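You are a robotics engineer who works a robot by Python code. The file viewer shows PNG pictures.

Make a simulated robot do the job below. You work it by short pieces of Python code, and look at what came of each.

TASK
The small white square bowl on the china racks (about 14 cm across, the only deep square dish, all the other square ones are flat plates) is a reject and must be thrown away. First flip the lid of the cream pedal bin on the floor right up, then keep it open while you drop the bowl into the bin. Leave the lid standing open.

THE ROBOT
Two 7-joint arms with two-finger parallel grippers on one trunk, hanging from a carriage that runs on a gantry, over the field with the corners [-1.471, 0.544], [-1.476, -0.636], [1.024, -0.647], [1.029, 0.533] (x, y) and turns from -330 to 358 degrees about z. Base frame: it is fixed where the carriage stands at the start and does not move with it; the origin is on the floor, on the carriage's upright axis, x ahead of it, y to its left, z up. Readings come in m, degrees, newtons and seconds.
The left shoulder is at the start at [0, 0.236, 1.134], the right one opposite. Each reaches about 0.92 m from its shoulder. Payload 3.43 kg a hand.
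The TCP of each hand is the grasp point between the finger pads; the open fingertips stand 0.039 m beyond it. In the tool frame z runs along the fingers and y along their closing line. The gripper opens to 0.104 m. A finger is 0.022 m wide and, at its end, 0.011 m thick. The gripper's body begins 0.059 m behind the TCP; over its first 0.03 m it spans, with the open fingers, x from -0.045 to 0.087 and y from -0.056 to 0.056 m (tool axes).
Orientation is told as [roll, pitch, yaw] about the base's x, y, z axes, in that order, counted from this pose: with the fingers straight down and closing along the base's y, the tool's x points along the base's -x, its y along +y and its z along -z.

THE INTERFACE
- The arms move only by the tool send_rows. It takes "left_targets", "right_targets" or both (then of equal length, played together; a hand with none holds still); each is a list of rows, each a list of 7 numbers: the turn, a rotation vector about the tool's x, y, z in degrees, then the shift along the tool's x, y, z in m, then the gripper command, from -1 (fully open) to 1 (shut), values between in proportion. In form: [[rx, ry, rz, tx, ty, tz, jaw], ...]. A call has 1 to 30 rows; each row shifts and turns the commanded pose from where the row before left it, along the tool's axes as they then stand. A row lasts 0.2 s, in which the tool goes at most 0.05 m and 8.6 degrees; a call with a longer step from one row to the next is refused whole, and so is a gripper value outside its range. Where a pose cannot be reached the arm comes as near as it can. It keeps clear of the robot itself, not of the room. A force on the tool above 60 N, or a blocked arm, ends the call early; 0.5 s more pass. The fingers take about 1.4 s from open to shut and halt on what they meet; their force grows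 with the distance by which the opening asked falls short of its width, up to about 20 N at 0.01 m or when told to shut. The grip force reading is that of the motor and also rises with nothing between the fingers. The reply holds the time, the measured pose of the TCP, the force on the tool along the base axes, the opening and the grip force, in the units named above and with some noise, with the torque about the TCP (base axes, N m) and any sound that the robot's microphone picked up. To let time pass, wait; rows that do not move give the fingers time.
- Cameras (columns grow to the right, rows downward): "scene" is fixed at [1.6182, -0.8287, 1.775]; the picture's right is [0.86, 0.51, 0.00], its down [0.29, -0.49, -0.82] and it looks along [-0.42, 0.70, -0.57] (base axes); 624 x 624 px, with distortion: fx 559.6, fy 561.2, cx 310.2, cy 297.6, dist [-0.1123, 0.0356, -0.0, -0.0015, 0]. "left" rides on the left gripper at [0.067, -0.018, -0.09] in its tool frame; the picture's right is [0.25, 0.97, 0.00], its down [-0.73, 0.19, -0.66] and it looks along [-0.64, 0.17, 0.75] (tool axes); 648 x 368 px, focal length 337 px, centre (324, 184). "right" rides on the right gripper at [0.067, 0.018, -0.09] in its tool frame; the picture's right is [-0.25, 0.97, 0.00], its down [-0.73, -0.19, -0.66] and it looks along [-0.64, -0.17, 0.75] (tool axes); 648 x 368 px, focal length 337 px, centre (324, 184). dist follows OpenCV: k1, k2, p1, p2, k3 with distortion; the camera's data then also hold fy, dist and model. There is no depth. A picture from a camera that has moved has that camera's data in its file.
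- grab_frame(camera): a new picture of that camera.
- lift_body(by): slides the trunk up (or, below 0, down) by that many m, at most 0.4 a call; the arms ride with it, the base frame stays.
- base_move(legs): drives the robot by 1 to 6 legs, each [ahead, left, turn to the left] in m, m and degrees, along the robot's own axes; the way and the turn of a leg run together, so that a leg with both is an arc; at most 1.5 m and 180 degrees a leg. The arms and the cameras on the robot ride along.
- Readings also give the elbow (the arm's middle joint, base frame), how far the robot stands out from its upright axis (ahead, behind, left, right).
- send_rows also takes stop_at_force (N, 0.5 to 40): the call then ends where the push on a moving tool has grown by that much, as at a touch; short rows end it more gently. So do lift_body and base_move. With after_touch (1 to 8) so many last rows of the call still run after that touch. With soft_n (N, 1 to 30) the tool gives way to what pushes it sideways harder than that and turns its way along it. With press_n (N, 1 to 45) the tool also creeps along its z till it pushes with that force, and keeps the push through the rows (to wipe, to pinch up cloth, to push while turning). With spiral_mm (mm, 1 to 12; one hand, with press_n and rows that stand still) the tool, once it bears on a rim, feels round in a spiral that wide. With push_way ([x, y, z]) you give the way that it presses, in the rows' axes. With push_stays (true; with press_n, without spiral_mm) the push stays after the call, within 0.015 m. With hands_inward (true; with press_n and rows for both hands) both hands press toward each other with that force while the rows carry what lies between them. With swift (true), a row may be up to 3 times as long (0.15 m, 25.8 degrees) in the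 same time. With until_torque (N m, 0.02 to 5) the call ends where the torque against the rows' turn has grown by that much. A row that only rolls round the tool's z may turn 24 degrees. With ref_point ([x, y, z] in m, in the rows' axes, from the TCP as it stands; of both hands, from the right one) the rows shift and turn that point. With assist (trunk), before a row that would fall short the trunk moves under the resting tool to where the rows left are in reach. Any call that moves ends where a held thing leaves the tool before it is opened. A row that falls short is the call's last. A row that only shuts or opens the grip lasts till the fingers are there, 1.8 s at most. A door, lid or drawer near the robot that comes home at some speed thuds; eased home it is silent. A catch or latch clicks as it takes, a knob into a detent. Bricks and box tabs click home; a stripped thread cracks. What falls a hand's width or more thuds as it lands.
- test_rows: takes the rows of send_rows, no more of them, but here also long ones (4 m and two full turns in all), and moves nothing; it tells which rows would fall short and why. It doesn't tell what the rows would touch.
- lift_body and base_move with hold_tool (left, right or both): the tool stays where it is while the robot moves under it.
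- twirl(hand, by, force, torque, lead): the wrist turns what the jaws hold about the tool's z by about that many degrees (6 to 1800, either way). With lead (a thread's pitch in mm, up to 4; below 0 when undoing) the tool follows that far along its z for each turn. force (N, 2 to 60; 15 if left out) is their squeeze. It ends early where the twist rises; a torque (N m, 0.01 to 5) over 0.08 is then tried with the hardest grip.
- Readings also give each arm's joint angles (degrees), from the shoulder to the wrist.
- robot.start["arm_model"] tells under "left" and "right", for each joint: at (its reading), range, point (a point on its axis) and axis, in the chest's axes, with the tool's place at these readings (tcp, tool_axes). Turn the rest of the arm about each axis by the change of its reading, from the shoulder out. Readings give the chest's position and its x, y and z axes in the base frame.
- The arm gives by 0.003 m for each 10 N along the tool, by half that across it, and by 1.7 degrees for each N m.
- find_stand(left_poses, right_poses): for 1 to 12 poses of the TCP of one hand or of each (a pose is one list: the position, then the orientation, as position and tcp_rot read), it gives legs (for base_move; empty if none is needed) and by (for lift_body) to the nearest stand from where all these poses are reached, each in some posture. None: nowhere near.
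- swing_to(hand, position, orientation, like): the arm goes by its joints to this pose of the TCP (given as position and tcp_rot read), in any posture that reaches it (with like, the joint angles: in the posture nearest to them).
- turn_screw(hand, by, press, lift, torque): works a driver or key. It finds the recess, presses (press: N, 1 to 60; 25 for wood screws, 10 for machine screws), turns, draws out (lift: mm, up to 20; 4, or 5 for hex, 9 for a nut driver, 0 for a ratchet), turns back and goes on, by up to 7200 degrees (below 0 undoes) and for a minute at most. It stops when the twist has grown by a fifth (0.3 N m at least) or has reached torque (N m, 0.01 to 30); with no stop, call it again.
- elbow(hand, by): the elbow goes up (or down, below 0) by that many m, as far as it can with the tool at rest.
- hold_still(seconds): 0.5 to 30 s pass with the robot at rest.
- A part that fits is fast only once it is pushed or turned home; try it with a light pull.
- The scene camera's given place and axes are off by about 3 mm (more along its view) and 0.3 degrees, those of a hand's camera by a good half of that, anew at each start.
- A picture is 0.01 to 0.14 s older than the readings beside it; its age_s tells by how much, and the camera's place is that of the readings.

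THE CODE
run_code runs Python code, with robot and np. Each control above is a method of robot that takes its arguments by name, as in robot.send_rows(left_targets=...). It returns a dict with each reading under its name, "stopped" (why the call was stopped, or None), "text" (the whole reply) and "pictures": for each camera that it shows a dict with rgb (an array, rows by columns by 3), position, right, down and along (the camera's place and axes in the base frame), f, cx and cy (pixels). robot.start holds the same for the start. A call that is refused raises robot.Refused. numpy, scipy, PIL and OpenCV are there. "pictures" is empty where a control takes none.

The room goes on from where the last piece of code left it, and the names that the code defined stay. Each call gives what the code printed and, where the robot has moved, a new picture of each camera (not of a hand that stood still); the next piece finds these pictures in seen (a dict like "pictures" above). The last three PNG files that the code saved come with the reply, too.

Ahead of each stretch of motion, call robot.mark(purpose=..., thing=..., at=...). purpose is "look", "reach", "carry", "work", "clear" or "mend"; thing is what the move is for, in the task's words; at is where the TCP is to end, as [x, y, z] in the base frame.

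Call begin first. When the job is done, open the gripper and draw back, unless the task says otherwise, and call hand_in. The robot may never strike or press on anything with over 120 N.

Request:
begin()

```text
The code runs in /workdir/runs/start0.
time: 0.0
left_position: [0.5972, 0.3133, 0.8085]
left_tcp_rot: [0.0, 0.1, 0.0]
left_contact_force: [0.7, -0.7, -0.2]
left_ft_torque: [-0.01, 0.01, -0.03]
left_gripper_width: 0.1042
left_finger_force: 0.1
left_joint angles: [7.3, 43.5, -5.4, 74.4, 120.1, 147.6, 112.9]
left_elbow: [0.2393, 0.2652, 0.912]
right_position: [0.4565, -0.1354, 0.7548]
right_tcp_rot: [0.0, 0.0, -0.1]
right_contact_force: [-0.1, -0.4, 0.2]
right_ft_torque: [0.01, -0.01, 0.03]
right_gripper_width: 0.1038
right_finger_force: 0.0
right_joint angles: [-12.4, 17.5, -6.4, 106.5, 107.9, 161.6, 120.4]
right_elbow: [0.1161, -0.2091, 0.8311]
trunk travel left (down, up): [-0.148, 0.492]
robot x, y, heading: [-0.0001, 0.0009, -0.0]
stands out: [0.658, 0.094, 0.378, 0.32]
chest position: [-0.0001, 0.0005, 1.1352]
chest axes: [[1.0, 0.0, 0.0], [0.0, 1.0, 0.0], [0.0, 0.0, 1.0]]
at 0 s; pictures: scene, right, left
```

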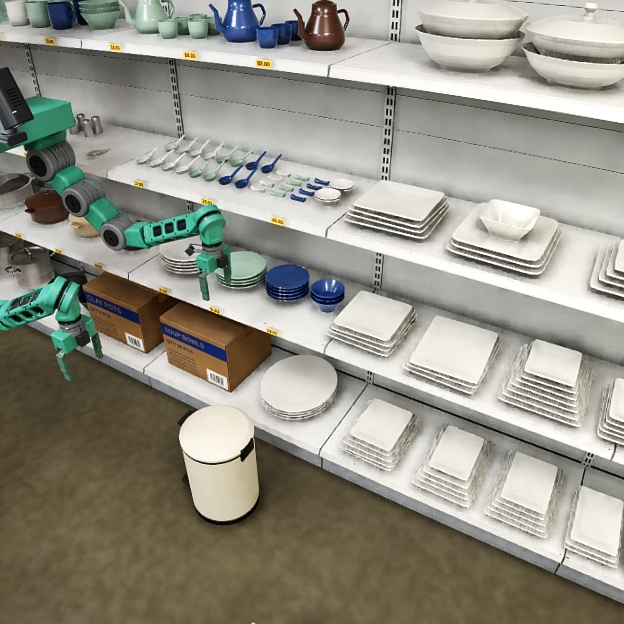

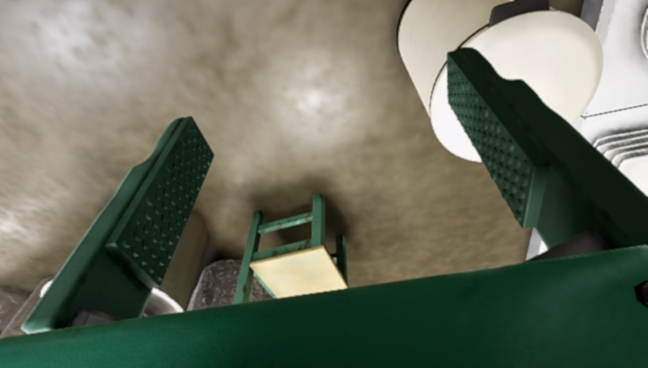

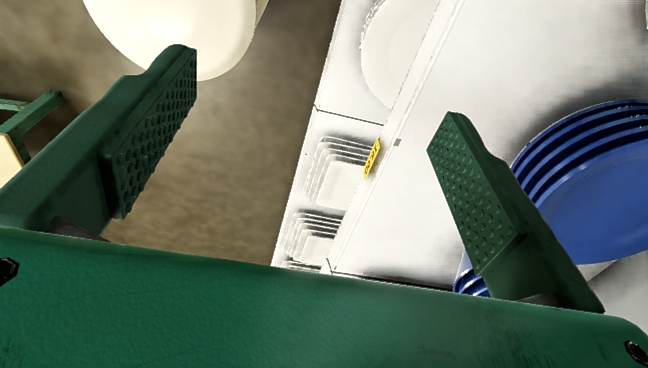

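```python
import numpy as np, cv2
from PIL import Image
s=robot.start
print(s.keys())
for k,v in s['pictures'].items():
    print(k,{a:(b if a!='rgb' else b.shape) for a,b in v.items()})
print(s['arm_model'])
def crop(p,box,sc,name):
    im=Image.fromarray(p['rgb'].astype(np.uint8)).crop(box)
    im=im.resize((int(im.width*sc),int(im.height*sc)),Image.BICUBIC); im.save(name)
P0=s['pictures']
crop(P0['scene'],(150,380,300,540),6,'bin.png')
crop(P0['scene'],(430,170,580,300),6,'bowl.png')
crop(P0['scene'],(0,0,624,624),2,'scene.png')
```

```text
dict_keys(['stopped', 'text', 'time', 'left_position', 'left_tcp_rot', 'left_contact_force', 'left_ft_torque', 'left_gripper_width', 'left_finger_force', 'left_joint angles', 'left_elbow', 'right_position', 'right_tcp_rot', 'right_contact_force', 'right_ft_torque', 'right_gripper_width', 'right_finger_force', 'right_joint angles', 'right_elbow', 'trunk travel left (down, up)', 'robot x, y, heading', 'stands out', 'chest position', 'chest axes', 'pictures', 'arm_model'])
scene {'position': array([ 1.6182, -0.8287,  1.775 ]), 'right': array([0.8594, 0.5113, 0.    ]), 'down': array([ 0.2933, -0.493 , -0.8191]), 'along': array([-0.4188,  0.7039, -0.5737]), 'f': 559.6, 'cx': 310.2, 'cy': 297.6, 'fy': 561.2, 'dist': array([-0.1123,  0.0356, -0.    , -0.0015,  0.    ]), 'model': 'radial', 'age_s': 0.031, 'rgb': (624, 624, 3)}
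right {'position': array([ 0.3893, -0.1179,  0.8452]), 'right': array([ 2.532e-01,  9.675e-01, -9.000e-04]), 'down': array([ 0.7287, -0.1901,  0.6579]), 'along': array([ 0.6363, -0.1673, -0.7531]), 'f': 336.6, 'cx': 324.0, 'cy': 184.0, 'age_s': 0.033, 'rgb': (368, 648, 3)}
left {'position': array([0.531 , 0.2951, 0.8969]), 'right': array([-0.2533,  0.9674,  0.0012]), 'down': array([0.7299, 0.1903, 0.6565]), 'along': array([ 0.6348,  0.1672, -0.7543]), 'f': 336.6, 'cx': 324.0, 'cy': 184.0, 'age_s': 0.046, 'rgb': (368, 648, 3)}
{'left': {'at': [7.28, 43.52, -5.38, 74.39, 120.15, 147.6, 112.87], 'range': [[-107.0, 107.0], [-66.0, 124.0], [-26.0, 95.0], [2.0, 147.0], [-164.0, 164.0], [-164.0, 164.0], [-172.0, 172.0]], 'point': [[0.0, 0.2359, 0.1028], [0.0, 0.2359, 0.0], [0.1104, 0.25, -0.1172], [0.2388, 0.2664, -0.2213], [0.3634, 0.2823, -0.2098], [0.5981, 0.3123, -0.1117], [0.5981, 0.3123, -0.1817]], 'axis': [[0.0, 0.0, 1.0], [0.1267, -0.9919, 0.0], [0.1267, -0.9919, 0.0], [0.1267, -0.9919, 0.0], [-0.9163, -0.117, -0.383], [-0.7979, 0.3366, 0.5001], [-0.0001, 0.0, 1.0]], 'slides': [False, False, False, False, False, False, False], 'tcp': [0.5981, 0.3123, -0.3262], 'tool_axes': [[-1.0, 0.0001, -0.0001], [0.0001, 1.0, 0.0], [0.0001, 0.0, -1.0]]}, 'right': {'at': [-12.43, 17.45, -6.43, 106.47, 107.93, 161.62, 120.36], 'range': [[-107.0, 107.0], [-66.0, 124.0], [-26.0, 95.0], [2.0, 147.0], [-164.0, 164.0], [-164.0, 164.0], [-172.0, 172.0]], 'point': [[0.0, -0.2359, 0.1028], [0.0, -0.2359, 0.0], [0.0474, -0.2255, -0.1542], [0.1135, -0.2109, -0.3058], [0.2348, -0.1841, -0.2834], [0.4567, -0.1352, -0.1652], [0.4567, -0.1352, -0.2352]], 'axis': [[0.0, 0.0, -1.0], [0.2153, -0.9765, 0.0], [0.2153, -0.9765, 0.0], [0.2153, -0.9765, 0.0], [0.8663, 0.191, 0.4616], [0.7473, 0.4377, -0.5],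 [0.0002, 0.0, -1.0]], 'slides': [False, False, False, False, False, False, False], 'tcp': [0.4567, -0.1352, -0.3797], 'tool_axes': [[-1.0, 0.0001, -0.0002], [0.0001, 1.0, 0.0], [0.0002, 0.0, -1.0]]}}
at 0 s; pictures: bin.png, bowl.png, scene.png
```

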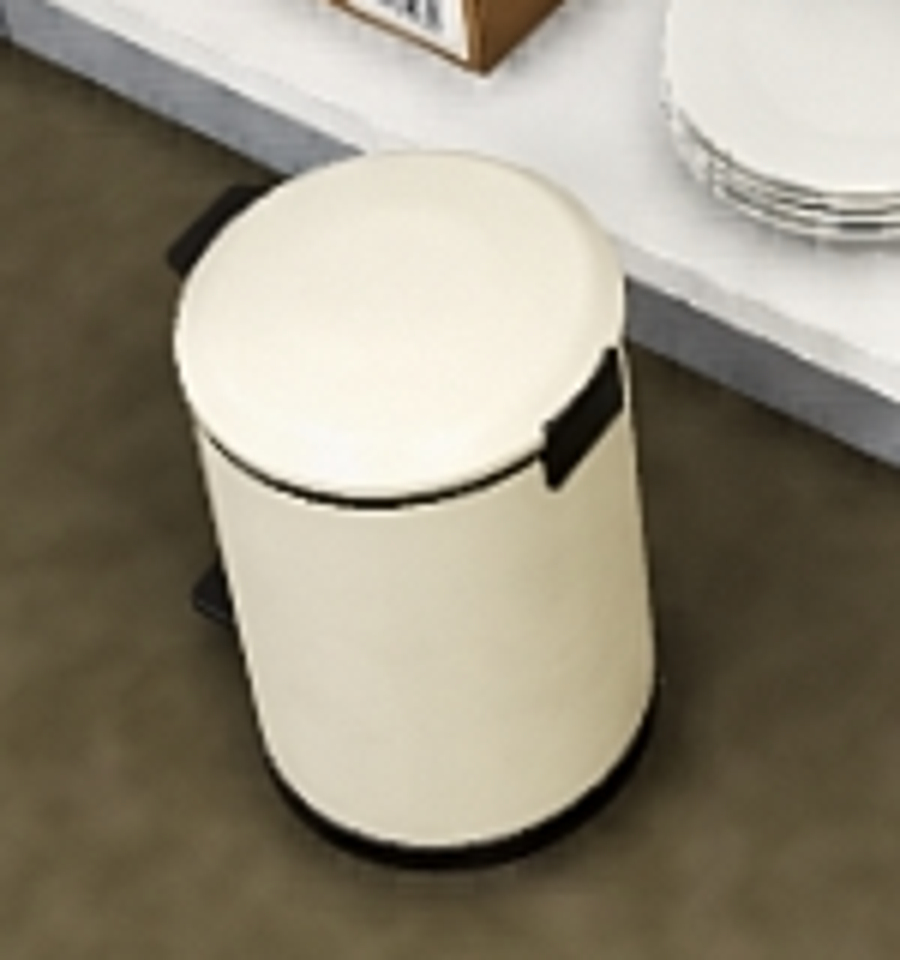

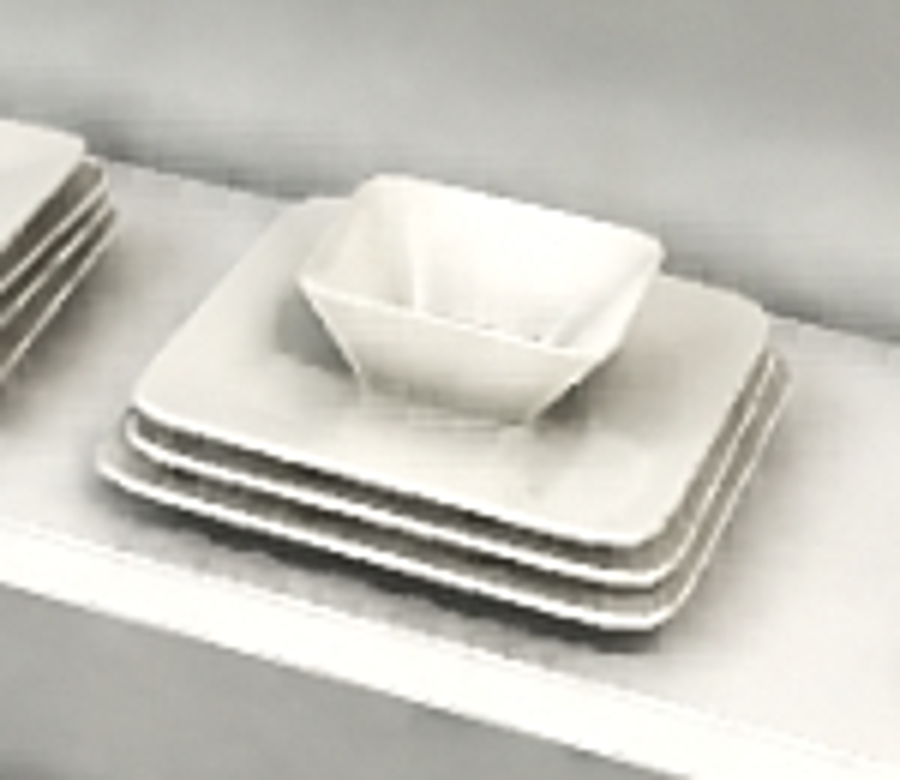

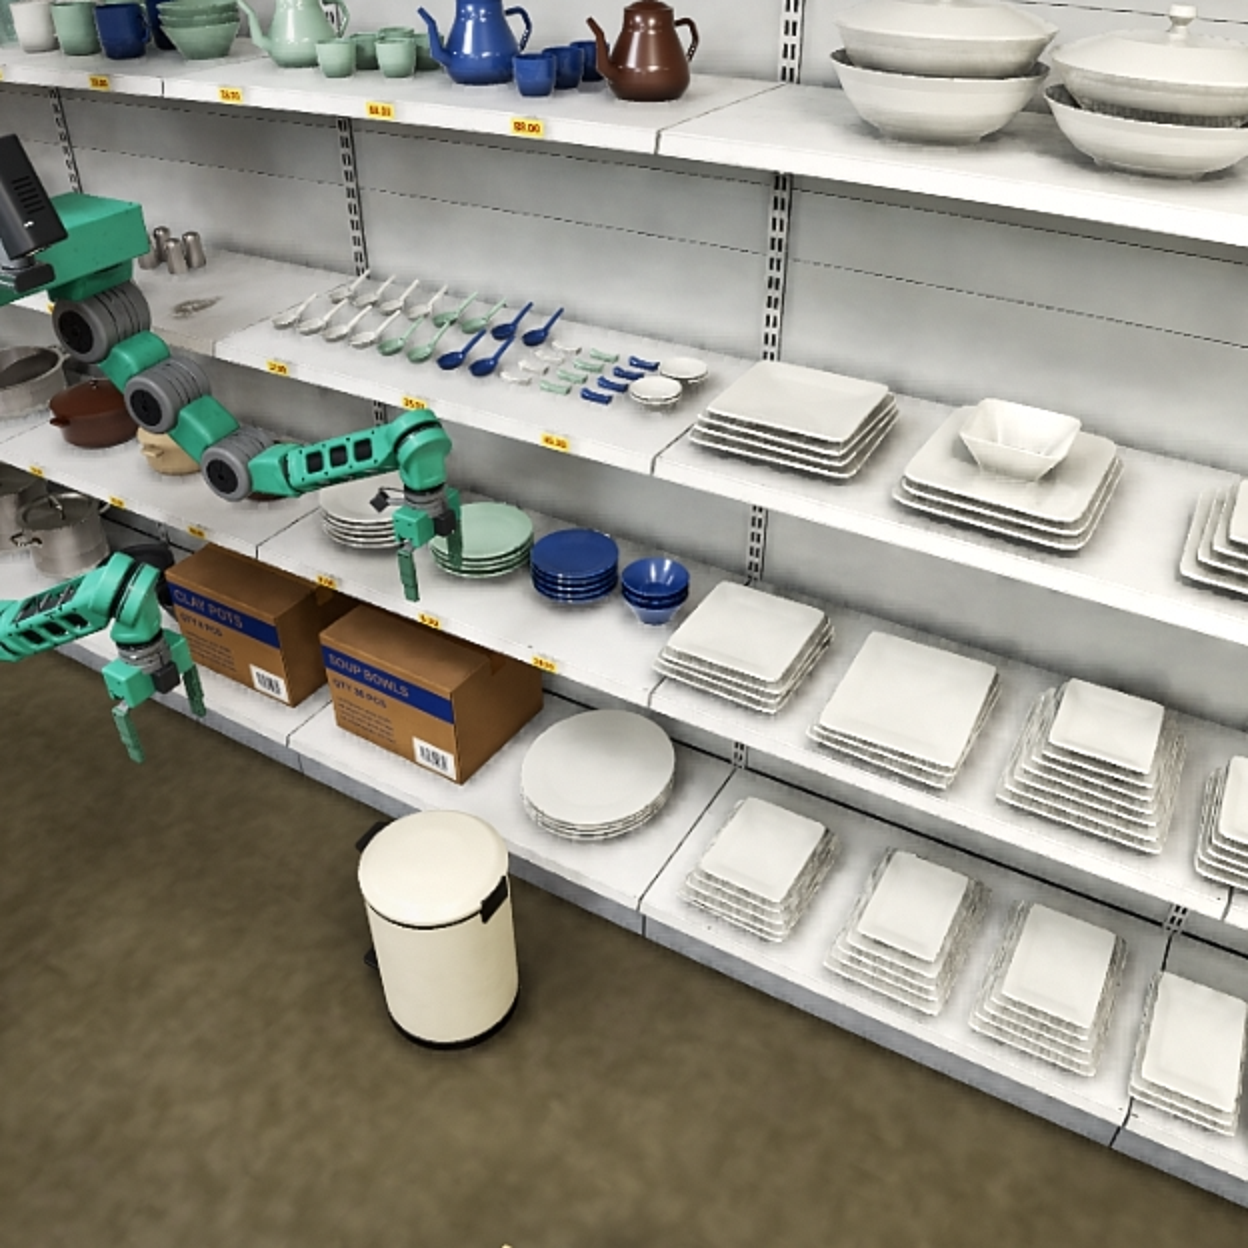

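```python
crop(P0['right'],(380,0,648,200),4,'r.png')
crop(P0['left'],(0,0,648,368),2,'l.png')
def ray(p,u,v):
    K=np.array([[p['f'],0,p['cx']],[0,p.get('fy',p['f']),p['cy']],[0,0,1]])
    d=p.get('dist',None)
    if d is None: d=np.zeros(5)
    x,y=cv2.undistortPointsIter(np.array([[[u,v]]],float),K,np.array(d,float),None,None,(3,50,1e-9))[0,0]
    r=x*p['right']+y*p['down']+p['along']
    return np.array(p['position']),r/np.linalg.norm(r)
def proj(p,X):
    X=np.atleast_2d(X)-p['position']
    c=np.stack([X@p['right'],X@p['down'],X@p['along']],1)
    K=np.array([[p['f'],0,p['cx']],[0,p.get('fy',p['f']),p['cy']],[0,0,1]])
    d=p.get('dist',None)
    if d is None: d=np.zeros(5)
    return cv2.projectPoints(c,np.zeros(3),np.zeros(3),K,np.array(d,float))[0][:,0]
def onz(p,u,v,z):
    o,r=ray(p,u,v); return o+r*(z-o[2])/r[2]
def tri(obs):
    A=np.zeros((3,3));b=np.zeros(3)
    for p,u,v in obs:
        o,r=ray(p,u,v);M=np.eye(3)-np.outer(r,r);A+=M;b+=M@o
    X=np.linalg.solve(A,b)
    return X,[np.round(proj(p,X)[0]-[u,v],1) for p,u,v in obs]
np.set_printoptions(precision=4,suppress=True)
S=P0['scene']
print(onz(S,150+450/6,380+868/6,0))
for z in (0.3,0.35,0.4): print(z,onz(S,216.5,434,z),onz(P0['right'],517,85,z))
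```

```text
[ 0.7793 -0.0091  0.    ]
0.3 [0.6814 0.117  0.3   ] [0.7158 0.1373 0.3   ]
0.35 [0.7132 0.0849 0.35  ] [0.6858 0.1139 0.35  ]
0.4 [0.7449 0.0528 0.4   ] [0.6559 0.0905 0.4   ]
at 0 s; pictures: r.png, l.png
```

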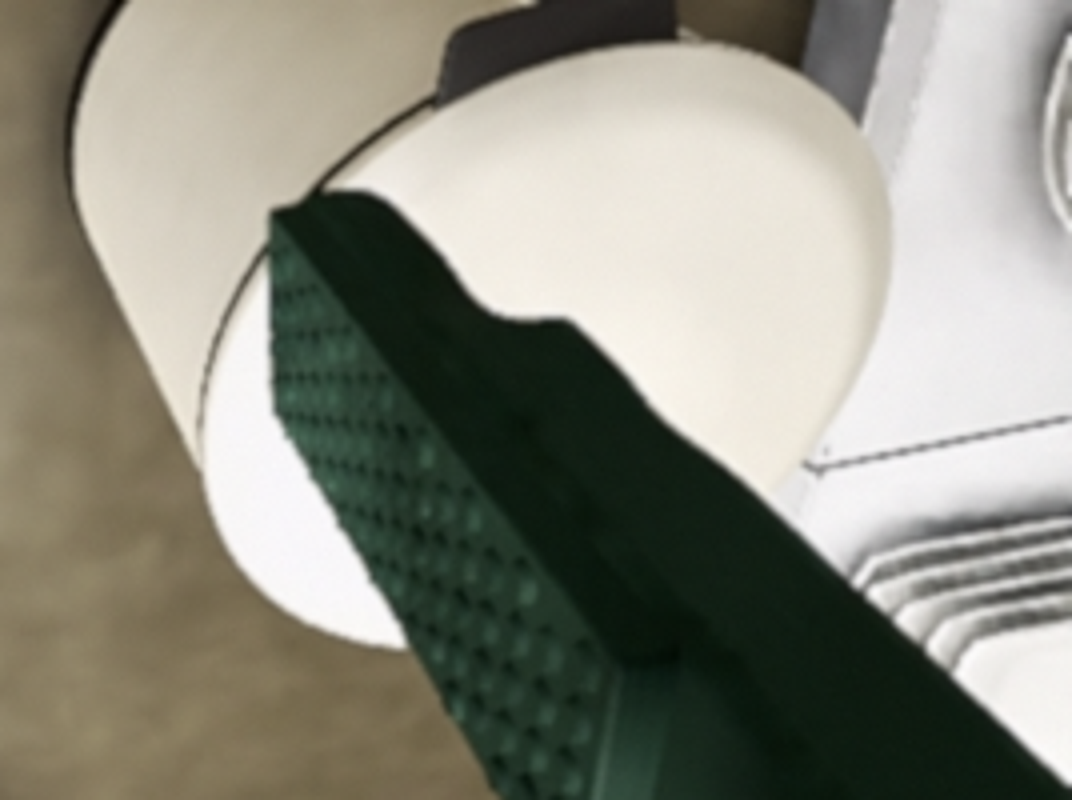

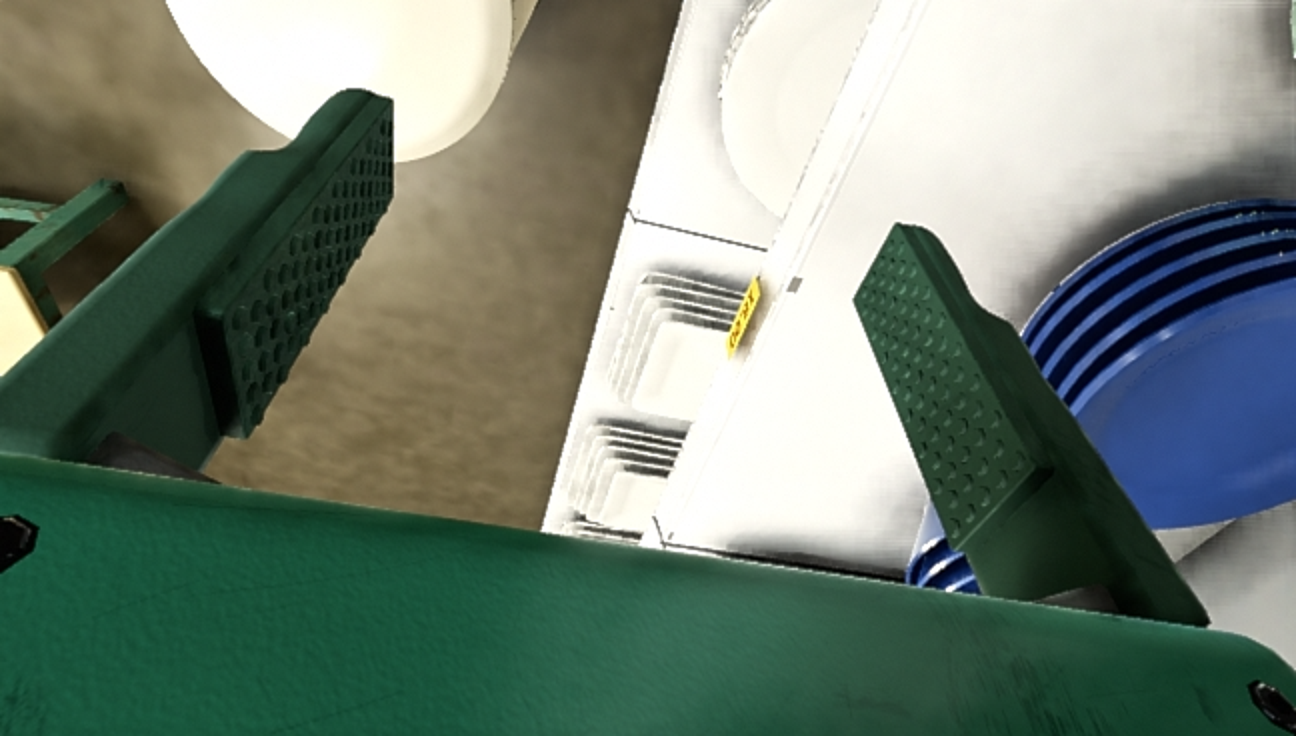

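```python
from scipy.optimize import least_squares
R_=P0['right'];L_=P0['left']
sb=lambda x,y:(S,150+x/6-.5,380+y/6-.5)
rb=lambda x,y:(R_,380+x/4-.5,y/4-.5)
lb=lambda x,y:(L_,x/2-.5,y/2-.5)
s2=lambda x,y:(S,x/2-.5,y/2-.5)
seam=[sb(*p) for p in [(205,438),(260,477),(320,497),(380,501),(450,490),(520,463)]]+[rb(*p) for p in [(436,99),(380,131),(320,190),(268,250),(225,325),(203,410)]]
bot=[sb(*p) for p in [(270,790),(330,843),(400,866),(450,868),(520,855),(600,805),(650,730)]]+[rb(*p) for p in [(110,0),(80,70),(66,150),(72,205)]]
def res(q):
    return [np.linalg.norm(onz(*o,q[2])[:2]-q[:2])-q[3] for o in seam]
r=least_squares(res,[.7,.1,.32,.1]);print(r.x,r.fun)
def res(q):
    return [np.linalg.norm(onz(*o,0)[:2]-q[:2])-q[2] for o in bot]
r=least_squares(res,[.7,.1,.1]);print(r.x,r.fun)
print('tab outer near',tri([sb(167,256),rb(450,33)]))
print('tab base near',tri([sb(187,275),rb(437,105)]))
for z in (.31,.32,.33):
    print(z,[onz(*o,z)[:2] for o in (sb(167,256),sb(235,186),sb(187,275),sb(278,186),rb(450,33),rb(437,105),rb(676,0),rb(678,38))])
    print('  hinge',[onz(*o,z)[:2] for o in (sb(546,425),sb(612,349))])
# shelf seams
print('shelf0 seam front top',tri([s2(641,909),lb(636,219),rb(820,470)]))
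print('shelf1 seam front',tri([s2(652,706),lb(664,545)]))
print('floor at seam',onz(*s2(644,937),0))
```

```text
[0.7076 0.0965 0.3354 0.12  ] [ 0.0088  0.005   0.0029  0.0008 -0.0013 -0.0013  0.0028  0.0021 -0.0026
 -0.0043 -0.0058 -0.0071]
[0.7089 0.0937 0.1209] [ 0.0095  0.0054  0.0029  0.0016  0.0014 -0.0005 -0.0006  0.0004 -0.0052
 -0.0076 -0.0074]
tab outer near (array([0.5615, 0.0662, 0.3441]), [array([ 1. , -1.1]), array([-4.1, -0.3])])
tab base near (array([0.5828, 0.0608, 0.347 ]), [array([ 1.3, -1.4]), array([-5. , -0.4])])
0.31 [array([0.5369, 0.0814]), array([0.5343, 0.145 ]), array([0.5566, 0.0763]), array([0.5563, 0.1584]), array([0.5751, 0.0844]), array([0.5996, 0.0813]), array([0.5842, 0.1617]), array([0.5977, 0.1645])]
  hinge [array([0.7999, 0.096 ]), array([0.7995, 0.1593])]
0.32 [array([0.5442, 0.0752]), array([0.5417, 0.1383]), array([0.5639, 0.0701]), array([0.5635, 0.1517]), array([0.5716, 0.0807]), array([0.5957, 0.0776]), array([0.5805, 0.1565]), array([0.5938, 0.1593])]
  hinge [array([0.8055, 0.0897]), array([0.805 , 0.1526])]
0.33 [array([0.5516, 0.069 ]), array([0.5491, 0.1317]), array([0.5711, 0.064 ]), array([0.5708, 0.1449]), array([0.5681, 0.0769]), array([0.5917, 0.0739]), array([0.5769, 0.1513]), array([0.5899, 0.154 ])]
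  hinge [array([0.8111, 0.0834]), array([0.8106, 0.1458])]
shelf0 seam front top (array([0.951 , 0.3831, 0.1075]), [array([ 2.4, -3.8]), array([-2. ,  0.2]), array([-5.7, -2.5])])
shelf1 seam front (array([0.9507, 0.4075, 0.5872]), [array([ 2.5, -3.6]), array([-6.2, -7.3])])
floor at seam [0.9488 0.3829 0.    ]
at 0 s; pictures: none, as the robot has not moved
```

```python
from PIL import ImageDraw
from scipy.spatial.transform import Rotation as Rot
R0=np.diag([-1.,1,-1])
def Rof(rpy): return Rot.from_euler('xyz',rpy,degrees=True).as_matrix()@R0
def rpy_of(R): return Rot.from_matrix(R@R0.T).as_euler('xyz',degrees=True)
def ov(p,box,sc,name,pts=(),lines=()):
    im=Image.fromarray(p['rgb'].astype(np.uint8)).crop(box)
    im=im.resize((int(im.width*sc),int(im.height*sc)),Image.BICUBIC);d=ImageDraw.Draw(im)
    T=lambda X:(proj(p,np.array(X,float))+.5-np.array(box[:2]))*sc
    if len(pts):
        for x,y in T(pts): d.ellipse([x-2,y-2,x+2,y+2],fill=(255,0,0))
    for l in lines: d.line([tuple(a) for a in T(l)],fill=(255,0,0),width=1)
    im.save(name)
def fingers(st,h):
    p=np.array(st[h+'_position']);R=Rof(st[h+'_tcp_rot']);w=st[h+'_gripper_width']/2;L=[]
    for sg in (1,-1):
        L.append([p+R@np.array([x,sg*y,.039]) for x,y in [(-.011,w),(.011,w),(.011,w+.011),(-.011,w+.011),(-.011,w)]])
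    return L
def avg(cam,n=8):
    fr=[robot.grab_frame(camera=cam)['pictures'][cam] for i in range(n)]
    p=dict(fr[-1]);p['rgb']=np.mean([f['rgb'] for f in fr],0).round().astype(np.uint8)
    for k in ('position','right','down','along'): p[k]=np.mean([f[k] for f in fr],0)
    return p
SA=avg('scene');RA=avg('right');LA=avg('left')
print({k:RA[k] for k in ('position','right','down','along')})
print({k:LA[k] for k in ('position','right','down','along')})
ov(SA,(180,230,260,310),10,'a.png',lines=fingers(s,'left'))
ov(SA,(40,310,120,390),10,'b.png',lines=fingers(s,'right'))
ov(RA,(0,0,648,368),2,'c.png',lines=fingers(s,'right'))
```

```text
{'position': array([ 0.3893, -0.1179,  0.8452]), 'right': array([ 0.2532,  0.9675, -0.0009]), 'down': array([ 0.7287, -0.1901,  0.6579]), 'along': array([ 0.6363, -0.1673, -0.7531])}
{'position': array([0.531 , 0.2951, 0.8969]), 'right': array([-0.2533,  0.9674,  0.0012]), 'down': array([0.7299, 0.1903, 0.6565]), 'along': array([ 0.6348,  0.1672, -0.7543])}
at 0 s; pictures: a.png, b.png, c.png
```

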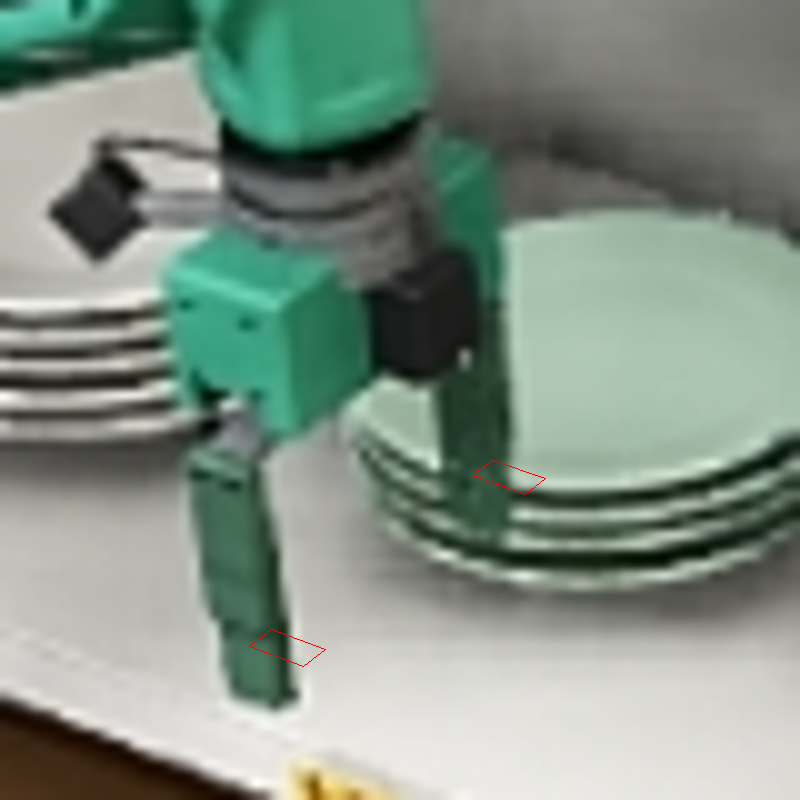

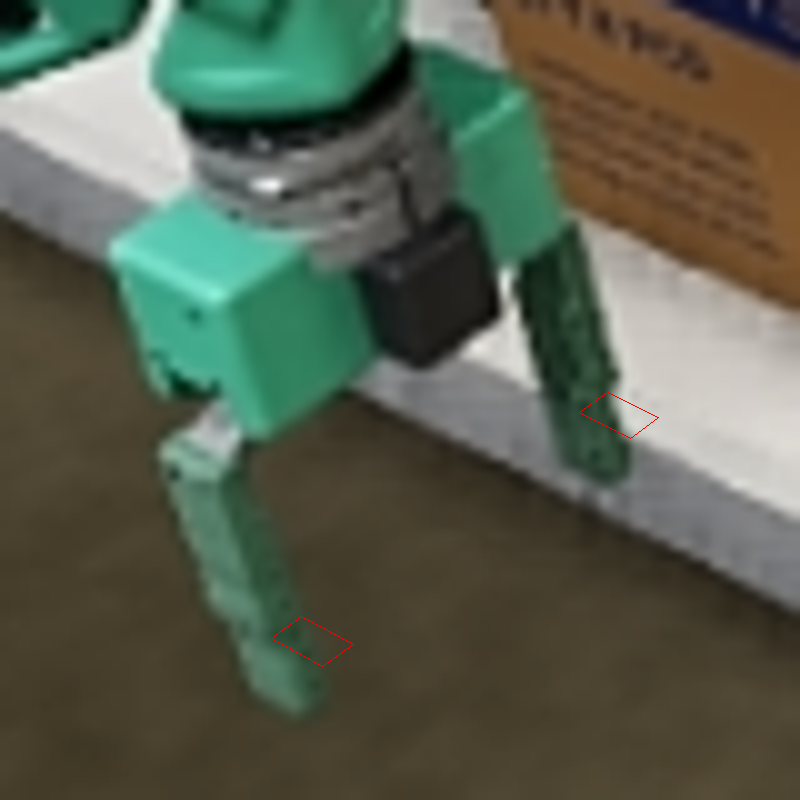

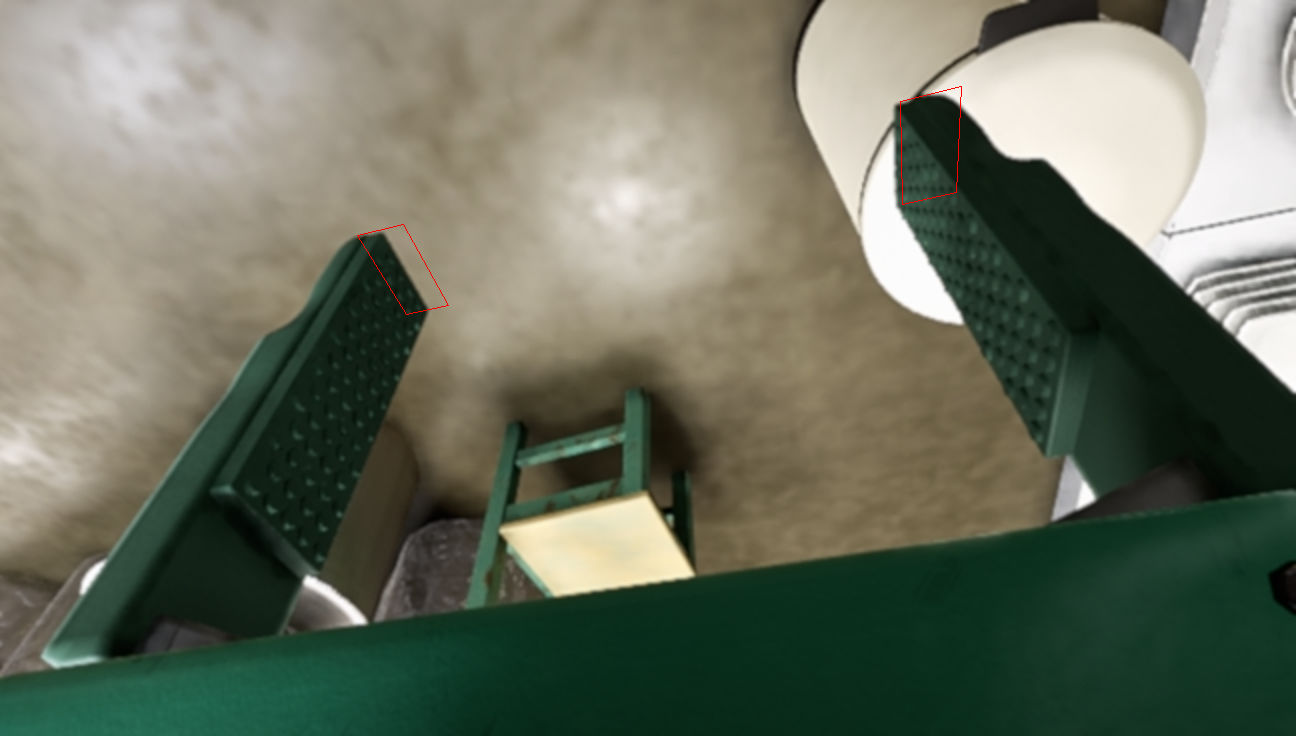

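```python
tips=[np.mean(np.array(l)[:4],0) for h in ('left','right') for l in fingers(s,h)]
obs=[(180+48.3-.5,230+52.7-.5),(180+26.4-.5,230+69.4-.5),(40+59.6-.5,310+46.7-.5),(40+28.8-.5,310+69.4-.5)]
def corr(p,q):
    p=dict(p);M=Rot.from_rotvec(np.radians(q[:3])).as_matrix()
    for k in ('right','down','along'): p[k]=M@p[k]
    p['position']=p['position']+np.array(q[3:6])/1000
    return p
common=[[('s',)+sb(167,256)[1:],('r',)+rb(450,33)[1:]],
 [('s',)+s2(641,909)[1:],('l',)+lb(636,219)[1:],('r',)+rb(820,470)[1:]]]
def res(q):
    C={'s':corr(P0['scene'],q[:6]),'r':corr(R_,q[6:12]),'l':corr(L_,q[12:18])}
    e=list(((proj(C['s'],tips)-obs)/.5).ravel())
    for c in common: e+=list(np.ravel([proj(C[k],tri([(C[k],u,v) for k,u,v in c])[0])[0]-[u,v] for k,u,v in c])/1.)
    b=q[18:]
    for o in seam:
        k='s' if o[0] is S else 'r'
        e.append((np.linalg.norm(onz(C[k],o[1],o[2],b[2])[:2]-b[:2])-b[3])/.0015)
    for o in bot:
        k='s' if o[0] is S else 'r'
        e.append((np.linalg.norm(onz(C[k],o[1],o[2],0)[:2]-b[:2])-b[4])/.003)
    e+=list(q[:18]/np.array([.3]*3+[4]*3+([.18]*3+[2]*3)*2))
    return e
r=least_squares(res,[0]*18+[.7,.1,.33,.12,.12],x_scale=[1]*18+[.003]*5);print(r.x,r.cost)
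qs=r.x[:6];qr=r.x[6:12];ql=r.x[12:18]
SC=corr(SA,qs);RC=corr(RA,qr);LC=corr(LA,ql)
sb=lambda x,y:(SC,150+x/6-.5,380+y/6-.5)
rb=lambda x,y:(RC,380+x/4-.5,y/4-.5)
lb=lambda x,y:(LC,x/2-.5,y/2-.5)
s2=lambda x,y:(SC,x/2-.5,y/2-.5)
print('tab outer near',tri([sb(167,256),rb(450,33)]))
print('tab base near',tri([sb(187,275),rb(437,105)]))
for z in (.34,.35,.36):
    print(z,[onz(*o,z)[:2] for o in (sb(167,256),sb(235,186),sb(187,275),sb(278,186),rb(450,33),rb(437,105),rb(676,0),rb(678,38))])
    print('  hinge',[onz(*o,z)[:2] for o in (sb(546,425),sb(612,349))])
print('shelf0 seam front top',tri([s2(641,909),lb(636,219),rb(820,470)]))
print('shelf1 seam front',tri([s2(652,706),lb(664,545)]))
print('floor at seam',onz(*s2(644,937),0),onz(*s2(1112,1147),0),onz(*s2(302,773),0))
crop(SA,(170,395,270,475),12,'a.png')
crop(SA,(465,185,555,255),12,'b.png')
```

```text
[ 0.3042  0.126  -0.1883  1.5444  1.338   5.3553  0.0359  0.1759 -0.0475
 -0.3733  2.2948 -1.1055  0.0711 -0.0917  0.0269  0.6149  0.5917  0.3989
  0.6997  0.1099  0.3466  0.1266  0.125 ] 14.223169421511976
tab outer near (array([0.5594, 0.0734, 0.3509]), [array([-0.5,  0.6]), array([1.9, 0.1])])
tab base near (array([0.5806, 0.0682, 0.3534]), [array([-0.2,  0.3]), array([0.9, 0.1])])
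0.34 [array([0.5511, 0.083 ]), array([0.5485, 0.1461]), array([0.5707, 0.0779]), array([0.5703, 0.1593]), array([0.5624, 0.075 ]), array([0.5854, 0.072 ]), array([0.571 , 0.1477]), array([0.5837, 0.1503])]
  hinge [array([0.8114, 0.0963]), array([0.8109, 0.1591])]
0.35 [array([0.5585, 0.0767]), array([0.556 , 0.1394]), array([0.578 , 0.0716]), array([0.5776, 0.1525]), array([0.5589, 0.0712]), array([0.5815, 0.0683]), array([0.5674, 0.1425]), array([0.5799, 0.1451])]
  hinge [array([0.817 , 0.0899]), array([0.8165, 0.1522])]
0.36 [array([0.5659, 0.0704]), array([0.5634, 0.1326]), array([0.5853, 0.0654]), array([0.5849, 0.1456]), array([0.5555, 0.0674]), array([0.5776, 0.0646]), array([0.5638, 0.1373]), array([0.576 , 0.1398])]
  hinge [array([0.8226, 0.0835]), array([0.8221, 0.1454])]
shelf0 seam front top (array([0.9499, 0.3885, 0.1126]), [array([ 0.8, -1.5]), array([-0.4,  0.2]), array([-2.7, -0.9])])
shelf1 seam front (array([0.9512, 0.4134, 0.5946]), [array([ 1.2, -1.7]), array([-3. , -3.6])])
floor at seam [0.9454 0.405  0.    ] [1.8498 0.4117 0.    ] [0.0437 0.4025 0.    ]
at 0 s; pictures: a.png, b.png
```

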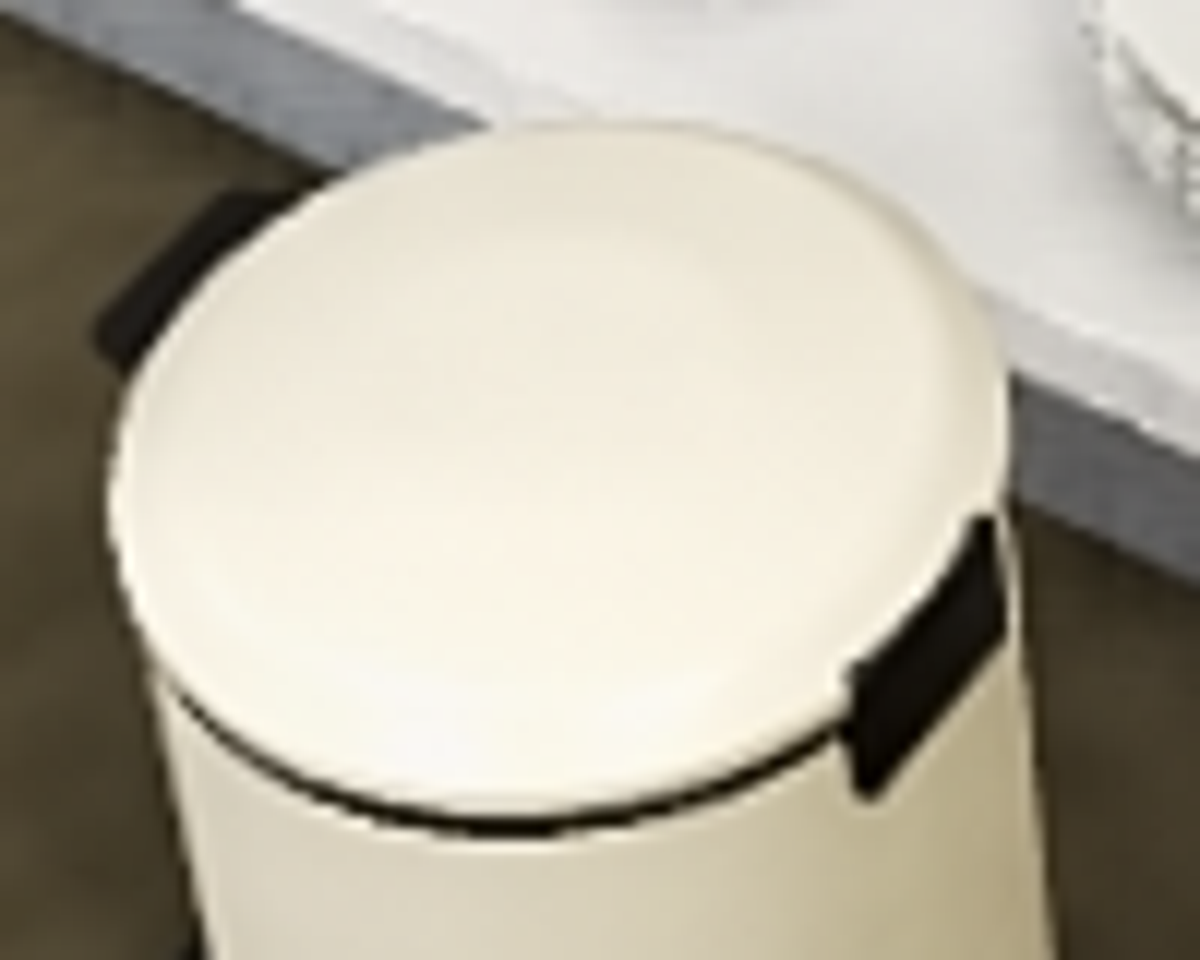

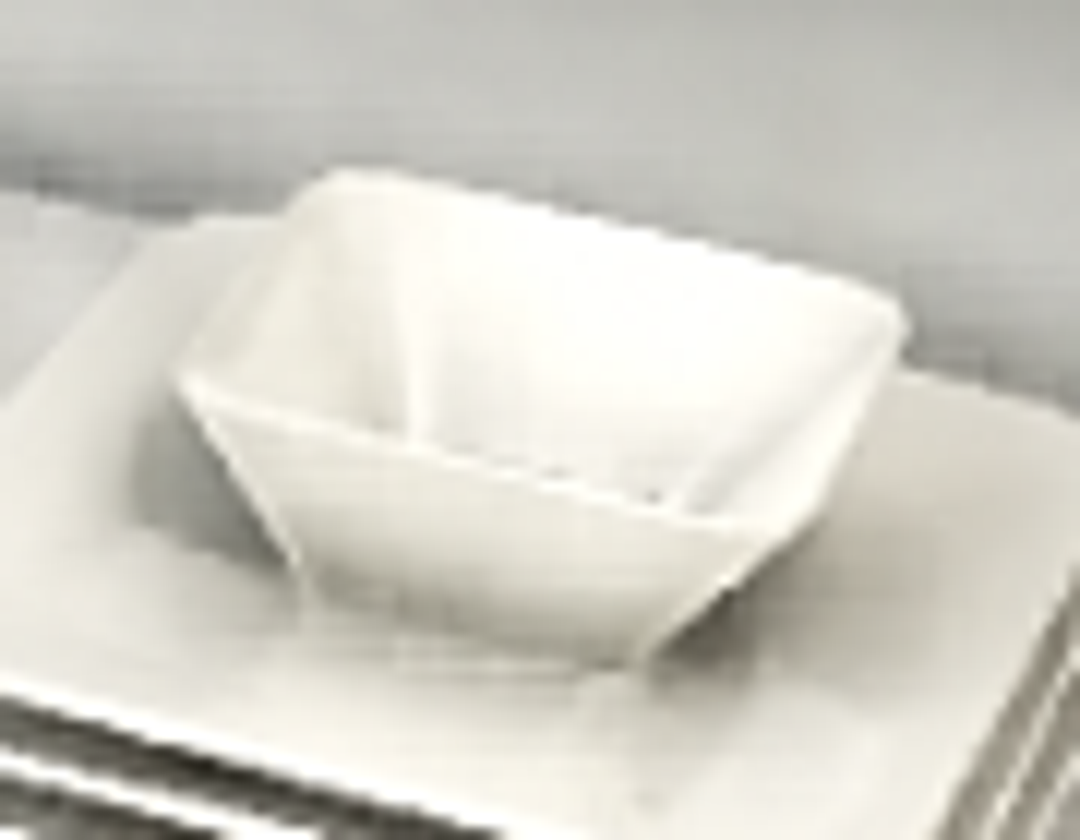

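```python
def onx(p,u,v,x):
    o,r=ray(p,u,v); return o+r*(x-o[0])/r[0]
for n,p in dict(sh1top=(657,690),sh1bot=(651,707),sh2top=(657,456),sh2bot=(652,475),sh2back=(765,363),sh3top=(660,132),sh3bot=(658,154),sh3back=(783,85),sh0=(641,909)).items():
    print(n,onx(*s2(*p),.949))
bw=lambda x,y:(SC,465+x/12-.5,185+y/12-.5)
cs=[bw(168,385),bw(785,545),bw(918,300),bw(335,155)]
for z in (1.0,1.03,1.06,1.09,1.12):
    c=np.array([onz(*o,z) for o in cs]);print(z,c.mean(0),np.linalg.norm(c-np.roll(c,-1,0),axis=1),c[:,:2].ravel())
print('stool',tri([(RC,652/2,492/2),lb(15,270)]))
import inspect
print([m for m in dir(robot) if not m.startswith('_')])
for pitch in (0,-20,-40,-60,-75,-90):
  for h in ('left','right'):
    print(pitch,h,robot.find_stand(**{h+'_poses':[[.54,.108,.35,0,pitch,0]]}))
```

```text
sh1top [0.949  0.4251 0.6117]
sh1bot [0.949  0.4058 0.5895]
sh2top [0.949  0.4083 1.0474]
sh2bot [0.949  0.3946 1.0236]
sh2back [0.949  0.7744 1.0551]
sh3top [0.949  0.4007 1.4877]
sh3bot [0.949  0.3966 1.4626]
sh3back [0.949  0.7696 1.4892]
sh0 [0.949  0.3843 0.1079]
1.0 [1.3576 0.8818 1.    ] [0.1631 0.1674 0.1646 0.1691] [1.276  0.7996 1.4391 0.7957 1.4399 0.9631 1.2754 0.9687]
1.03 [1.3677 0.8161 1.03  ] [0.1568 0.161  0.1582 0.1626] [1.2892 0.7371 1.446  0.7333 1.4468 0.8942 1.2886 0.8996]
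1.06 [1.3777 0.7504 1.06  ] [0.1506 0.1545 0.1519 0.1561] [1.3024 0.6745 1.453  0.6709 1.4537 0.8254 1.3019 0.8306]
1.09 [1.3878 0.6846 1.09  ] [0.1443 0.1481 0.1456 0.1496] [1.3157 0.612  1.4599 0.6085 1.4606 0.7566 1.3151 0.7616]
1.12 [1.3979 0.6189 1.12  ] [0.138  0.1417 0.1393 0.1431] [1.3289 0.5494 1.4669 0.5461 1.4675 0.6877 1.3283 0.6925]
stool (array([ 1.1303, -0.3051,  0.2331]), [array([-0., -0.]), array([-0., -0.])])
['Refused', 'start']
0 left {'stopped': None, 'text': 'legs: [[0.225, -0.075, 0.0]]\nby: -0.1', 'legs': [[0.225, -0.075, 0.0]], 'by': -0.1, 'pictures': {}}
0 right {'stopped': None, 'text': 'legs: [[0.3, 0.15, 0.0]]\nby: -0.1', 'legs': [[0.3, 0.15, 0.0]], 'by': -0.1, 'pictures': {}}
-20 left {'stopped': None, 'text': 'legs: [[0.225, 0.0, 0.0]]\nby: -0.1', 'legs': [[0.225, 0.0, 0.0]], 'by': -0.1, 'pictures': {}}
-20 right {'stopped': None, 'text': 'legs: [[0.225, 0.225, 0.0]]\nby: -0.1', 'legs': [[0.225, 0.225, 0.0]], 'by': -0.1, 'pictures': {}}
-40 left {'stopped': None, 'text': 'legs: [[0.225, 0.0, 0.0]]\nby: -0.1', 'legs': [[0.225, 0.0, 0.0]], 'by': -0.1, 'pictures': {}}
-40 right {'stopped': None, 'text': 'legs: [[0.225, 0.225, 0.0]]\nby: -0.1', 'legs': [[0.225, 0.225, 0.0]], 'by': -0.1, 'pictures': {}}
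-60 left {'stopped': None, 'text': 'legs: [[0.3, -0.075, 0.0]]\nby: -0.1', 'legs': [[0.3, -0.075, 0.0]], 'by': -0.1, 'pictures': {}}
-60 right {'stopped': None, 'text': 'legs: [[0.3, 0.3, 0.0]]\nby: -0.1', 'legs': [[0.3, 0.3, 0.0]], 'by': -0.1, 'pictures': {}}
-75 left {'stopped': None, 'text': 'legs: [[0.225, -0.075, 0.0]]\nby: -0.1', 'legs': [[0.225, -0.075, 0.0]], 'by': -0.1, 'pictures': {}}
-75 right {'stopped': None, 'text': 'legs: [[0.3, 0.3, 0.0]]\nby: -0.1', 'legs': [[0.3, 0.3, 0.0]], 'by': -0.1, 'pictures': {}}
-90 left {'stopped': None, 'text': 'legs: None\nby: None', 'legs': None, 'by': None, 'pictures': {}}
-90 right {'stopped': None, 'text': 'legs: None\nby: None', 'legs': None, 'by': None, 'pictures': {}}
at 0 s; pictures: scene
```

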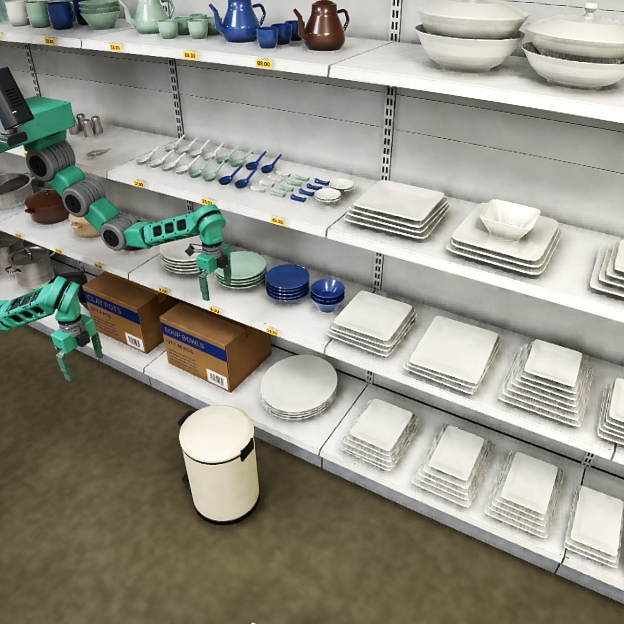

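```python
AM=s['arm_model']
def fk(h,q):
    m=AM[h];R=np.eye(3);t=np.zeros(3);pts=[]
    for i in range(7):
        p=np.array(m['point'][i]);a=np.array(m['axis'][i]);a=a/np.linalg.norm(a)
        pts.append(R@p+t)
        Ri=Rot.from_rotvec(a*np.radians(q[i]-m['at'][i])).as_matrix()
        t=R@(p-Ri@p)+t;R=R@Ri
    return R@np.array(m['tcp'])+t,R@np.array(m['tool_axes']).T,np.array(pts)
def ik(h,p,R,q0):
    lo,hi=np.array(AM[h]['range']).T;q0=np.clip(np.array(q0,float),lo+.01,hi-.01)
    def f(q):
        P,Q,_=fk(h,q)
        return np.r_[(P-p)*1000,Rot.from_matrix(Q@R.T).as_rotvec(degrees=True)*3,(q-q0)*.02]
    r=least_squares(f,q0,bounds=(lo,hi));return r.x,np.linalg.norm(r.fun[:6])
def Rz(a): return Rot.from_euler('z',a,degrees=True).as_matrix()
def Ry(a): return Rot.from_euler('y',a,degrees=True).as_matrix()
def Rx(a): return Rot.from_euler('x',a,degrees=True).as_matrix()
def seg(a,b,ds=.04,da=7.5,n=None):
    (p0,Ra),(p1,Rb)=a[:2],b[:2];p0=np.array(p0);p1=np.array(p1)
    rv=Rot.from_matrix(Ra.T@Rb).as_rotvec()
    n=n or int(max(1,np.ceil(np.linalg.norm(p1-p0)/ds),np.ceil(np.degrees(np.linalg.norm(rv))/da)))
    return [(p0+(p1-p0)*k/n,Ra@Rot.from_rotvec(rv*k/n).as_matrix()) for k in range(1,n+1)]
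def rows(a,path,jaw):
    out=[];p,R=a;jaw=np.broadcast_to(jaw,(len(path),))
    for (p1,R1),j in zip(path,jaw):
        out.append([*map(float,Rot.from_matrix(R.T@R1).as_rotvec(degrees=True)),*map(float,R.T@(p1-p)),float(j)]);p,R=p1,R1
    return out
def pose(st,h='left'): return np.array(st[h+'_position']),Rof(st[h+'_tcp_rot'])
def sim(h,path,chest,hd,q,every=3):
    for i,(p,R) in enumerate(path):
        q,e=ik(h,Rz(-hd)@(p-chest),Rz(-hd)@R,q)
        if i%every==0 or i==len(path)-1 or e>2:
            pts=fk(h,q)[2]@Rz(hd).T+chest
            print(i,np.round(q),round(e,1),'elb',pts[3].round(2),'wr',pts[5].round(2))
    return q
chest=np.array([.25,-.12,1.135-.13])
cur=(pose(s)[0]+chest-[0,0,1.135],pose(s)[1])
for yw in (90,-90):
    Rl=Rz(2.5)@Ry(-55)@Rz(yw)@R0
    print(yw,rpy_of(Rl))
    path=seg(cur,([.53,.105,.39],Rl))
    q=sim('left',path,chest,0,s['left_joint angles'])
    q=sim('left',seg(path[-1],([.87,.115,.63],Rz(2.5)@Ry(-10)@Rz(yw)@R0)),chest,0,q)
```

```text
90 [-55.   -0.   92.5]
0 [  8.  36.  -5.  83. 126. 144. 122.] 0.0 elb [0.46 0.15 0.75] wr [0.81 0.2  0.87]
3 [ 11.  14.  -7. 105. 149. 123. 154.] 0.0 elb [0.35 0.13 0.69] wr [0.7 0.2 0.8]
5 [ 12.   3. -13. 117. 163. 105. 172.] 4.7 elb [0.27 0.12 0.68] wr [0.63 0.2  0.75]
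6 [ 14.  -1. -13. 118. 164. 105. 172.] 27.5 elb [0.25 0.12 0.68] wr [0.61 0.2  0.73]
7 [ 15.  -4. -13. 119. 164. 105. 172.] 52.0 elb [0.23 0.11 0.68] wr [0.59 0.21 0.72]
8 [ 16.  -6. -13. 120. 164. 106. 172.] 76.6 elb [0.22 0.11 0.68] wr [0.58 0.21 0.71]
9 [ 17.  -9. -13. 120. 164. 107. 172.] 101.0 elb [0.2  0.1  0.68] wr [0.56 0.21 0.7 ]
10 [ 20. -11. -13. 120. 164. 109. 172.] 125.1 elb [0.19 0.09 0.68] wr [0.55 0.22 0.68]
11 [ 22. -14. -13. 119. 164. 110. 172.] 148.6 elb [0.18 0.09 0.69] wr [0.53 0.23 0.67]
12 [ 26. -16. -13. 119. 164. 112. 172.] 171.3 elb [0.17 0.08 0.69] wr [0.51 0.24 0.65]
13 [ 31. -18. -13. 118. 164. 114. 172.] 192.7 elb [0.16 0.06 0.69] wr [0.48 0.26 0.63]
0 [ 28. -14. -13. 117. 164. 116. 172.] 183.6 elb [0.18 0.08 0.69] wr [0.51 0.25 0.65]
1 [ 25. -10. -13. 117. 164. 118. 172.] 175.5 elb [0.2  0.09 0.68] wr [0.54 0.25 0.67]
2 [ 23.  -5. -13. 115. 164. 120. 172.] 168.7 elb [0.22 0.1  0.68] wr [0.57 0.25 0.68]
3 [ 21.  -1. -13. 113. 164. 122. 172.] 163.5 elb [0.25 0.11 0.68] wr [0.6  0.25 0.7 ]
4 [ 20.   4. -13. 110. 164. 123. 172.] 159.9 elb [0.27 0.12 0.68] wr [0.63 0.25 0.71]
5 [ 19.  10. -13. 106. 164. 125. 172.] 157.9 elb [0.3  0.13 0.68] wr [0.66 0.26 0.73]
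6 [  5.  24. -13. 101. 111. 164. 172.] 135.9 elb [0.38 0.13 0.7 ] wr [0.74 0.16 0.81]
7 [  4.  29. -13.  97. 109. 164. 172.] 125.4 elb [0.41 0.13 0.72] wr [0.77 0.15 0.83]
8 [  3.  35. -13.  91. 108. 164. 172.] 116.9 elb [0.44 0.13 0.73] wr [0.8  0.14 0.84]
9 [  2.  41. -13.  85. 106. 164. 172.] 110.8 elb [0.46 0.12 0.76] wr [0.83 0.14 0.86]
10 [  2.  47. -13.  77. 105. 164. 172.] 107.5 elb [0.49 0.12 0.78] wr [0.85 0.14 0.88]
-90 [ 55.   -0.  -87.5]
0 [  6.  35.  -5.  84. 120. 144. 110.] 0.0 elb [0.46 0.14 0.75] wr [0.81 0.18 0.87]
3 [  2.  13.  -6. 105. 129. 121. 111.] 0.0 elb [0.34 0.12 0.69] wr [0.7  0.13 0.8 ]
6 [ -2.  -7. -10. 119. 139.  91. 115.] 0.0 elb [0.22 0.12 0.68] wr [0.59 0.1  0.72]
9 [ -6. -23. -16. 123. 145.  55. 120.] 0.0 elb [0.12 0.13 0.71] wr [0.49 0.09 0.63]
12 [ -9. -31. -21. 117. 133.  21. 138.] 0.0 elb [0.06 0.15 0.74] wr [0.39 0.09 0.54]
13 [-10. -34. -19. 111. 108.  13. 162.] 0.1 elb [0.06 0.15 0.74] wr [0.35 0.1  0.51]
0 [ -7. -31. -19. 116. 150.  20. 115.] 0.1 elb [0.07 0.14 0.73] wr [0.39 0.1  0.55]
3 [ -3. -20. -11. 119. 160.  58.  81.] 0.0 elb [0.15 0.12 0.69] wr [0.52 0.1  0.64]
6 [ -1.   1.  -5. 109. 150.  93.  66.] 0.0 elb [0.28 0.12 0.68] wr [0.65 0.11 0.73]
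9 [ -0.  26.  -3.  86. 140. 117.  53.] 0.0 elb [0.42 0.11 0.73] wr [0.79 0.11 0.82]
10 [ -0.  36.  -3.  76. 138. 122.  51.] 0.0 elb [0.46 0.11 0.76] wr [0.83 0.11 0.84]
at 0 s; pictures: none, as the robot has not moved
```

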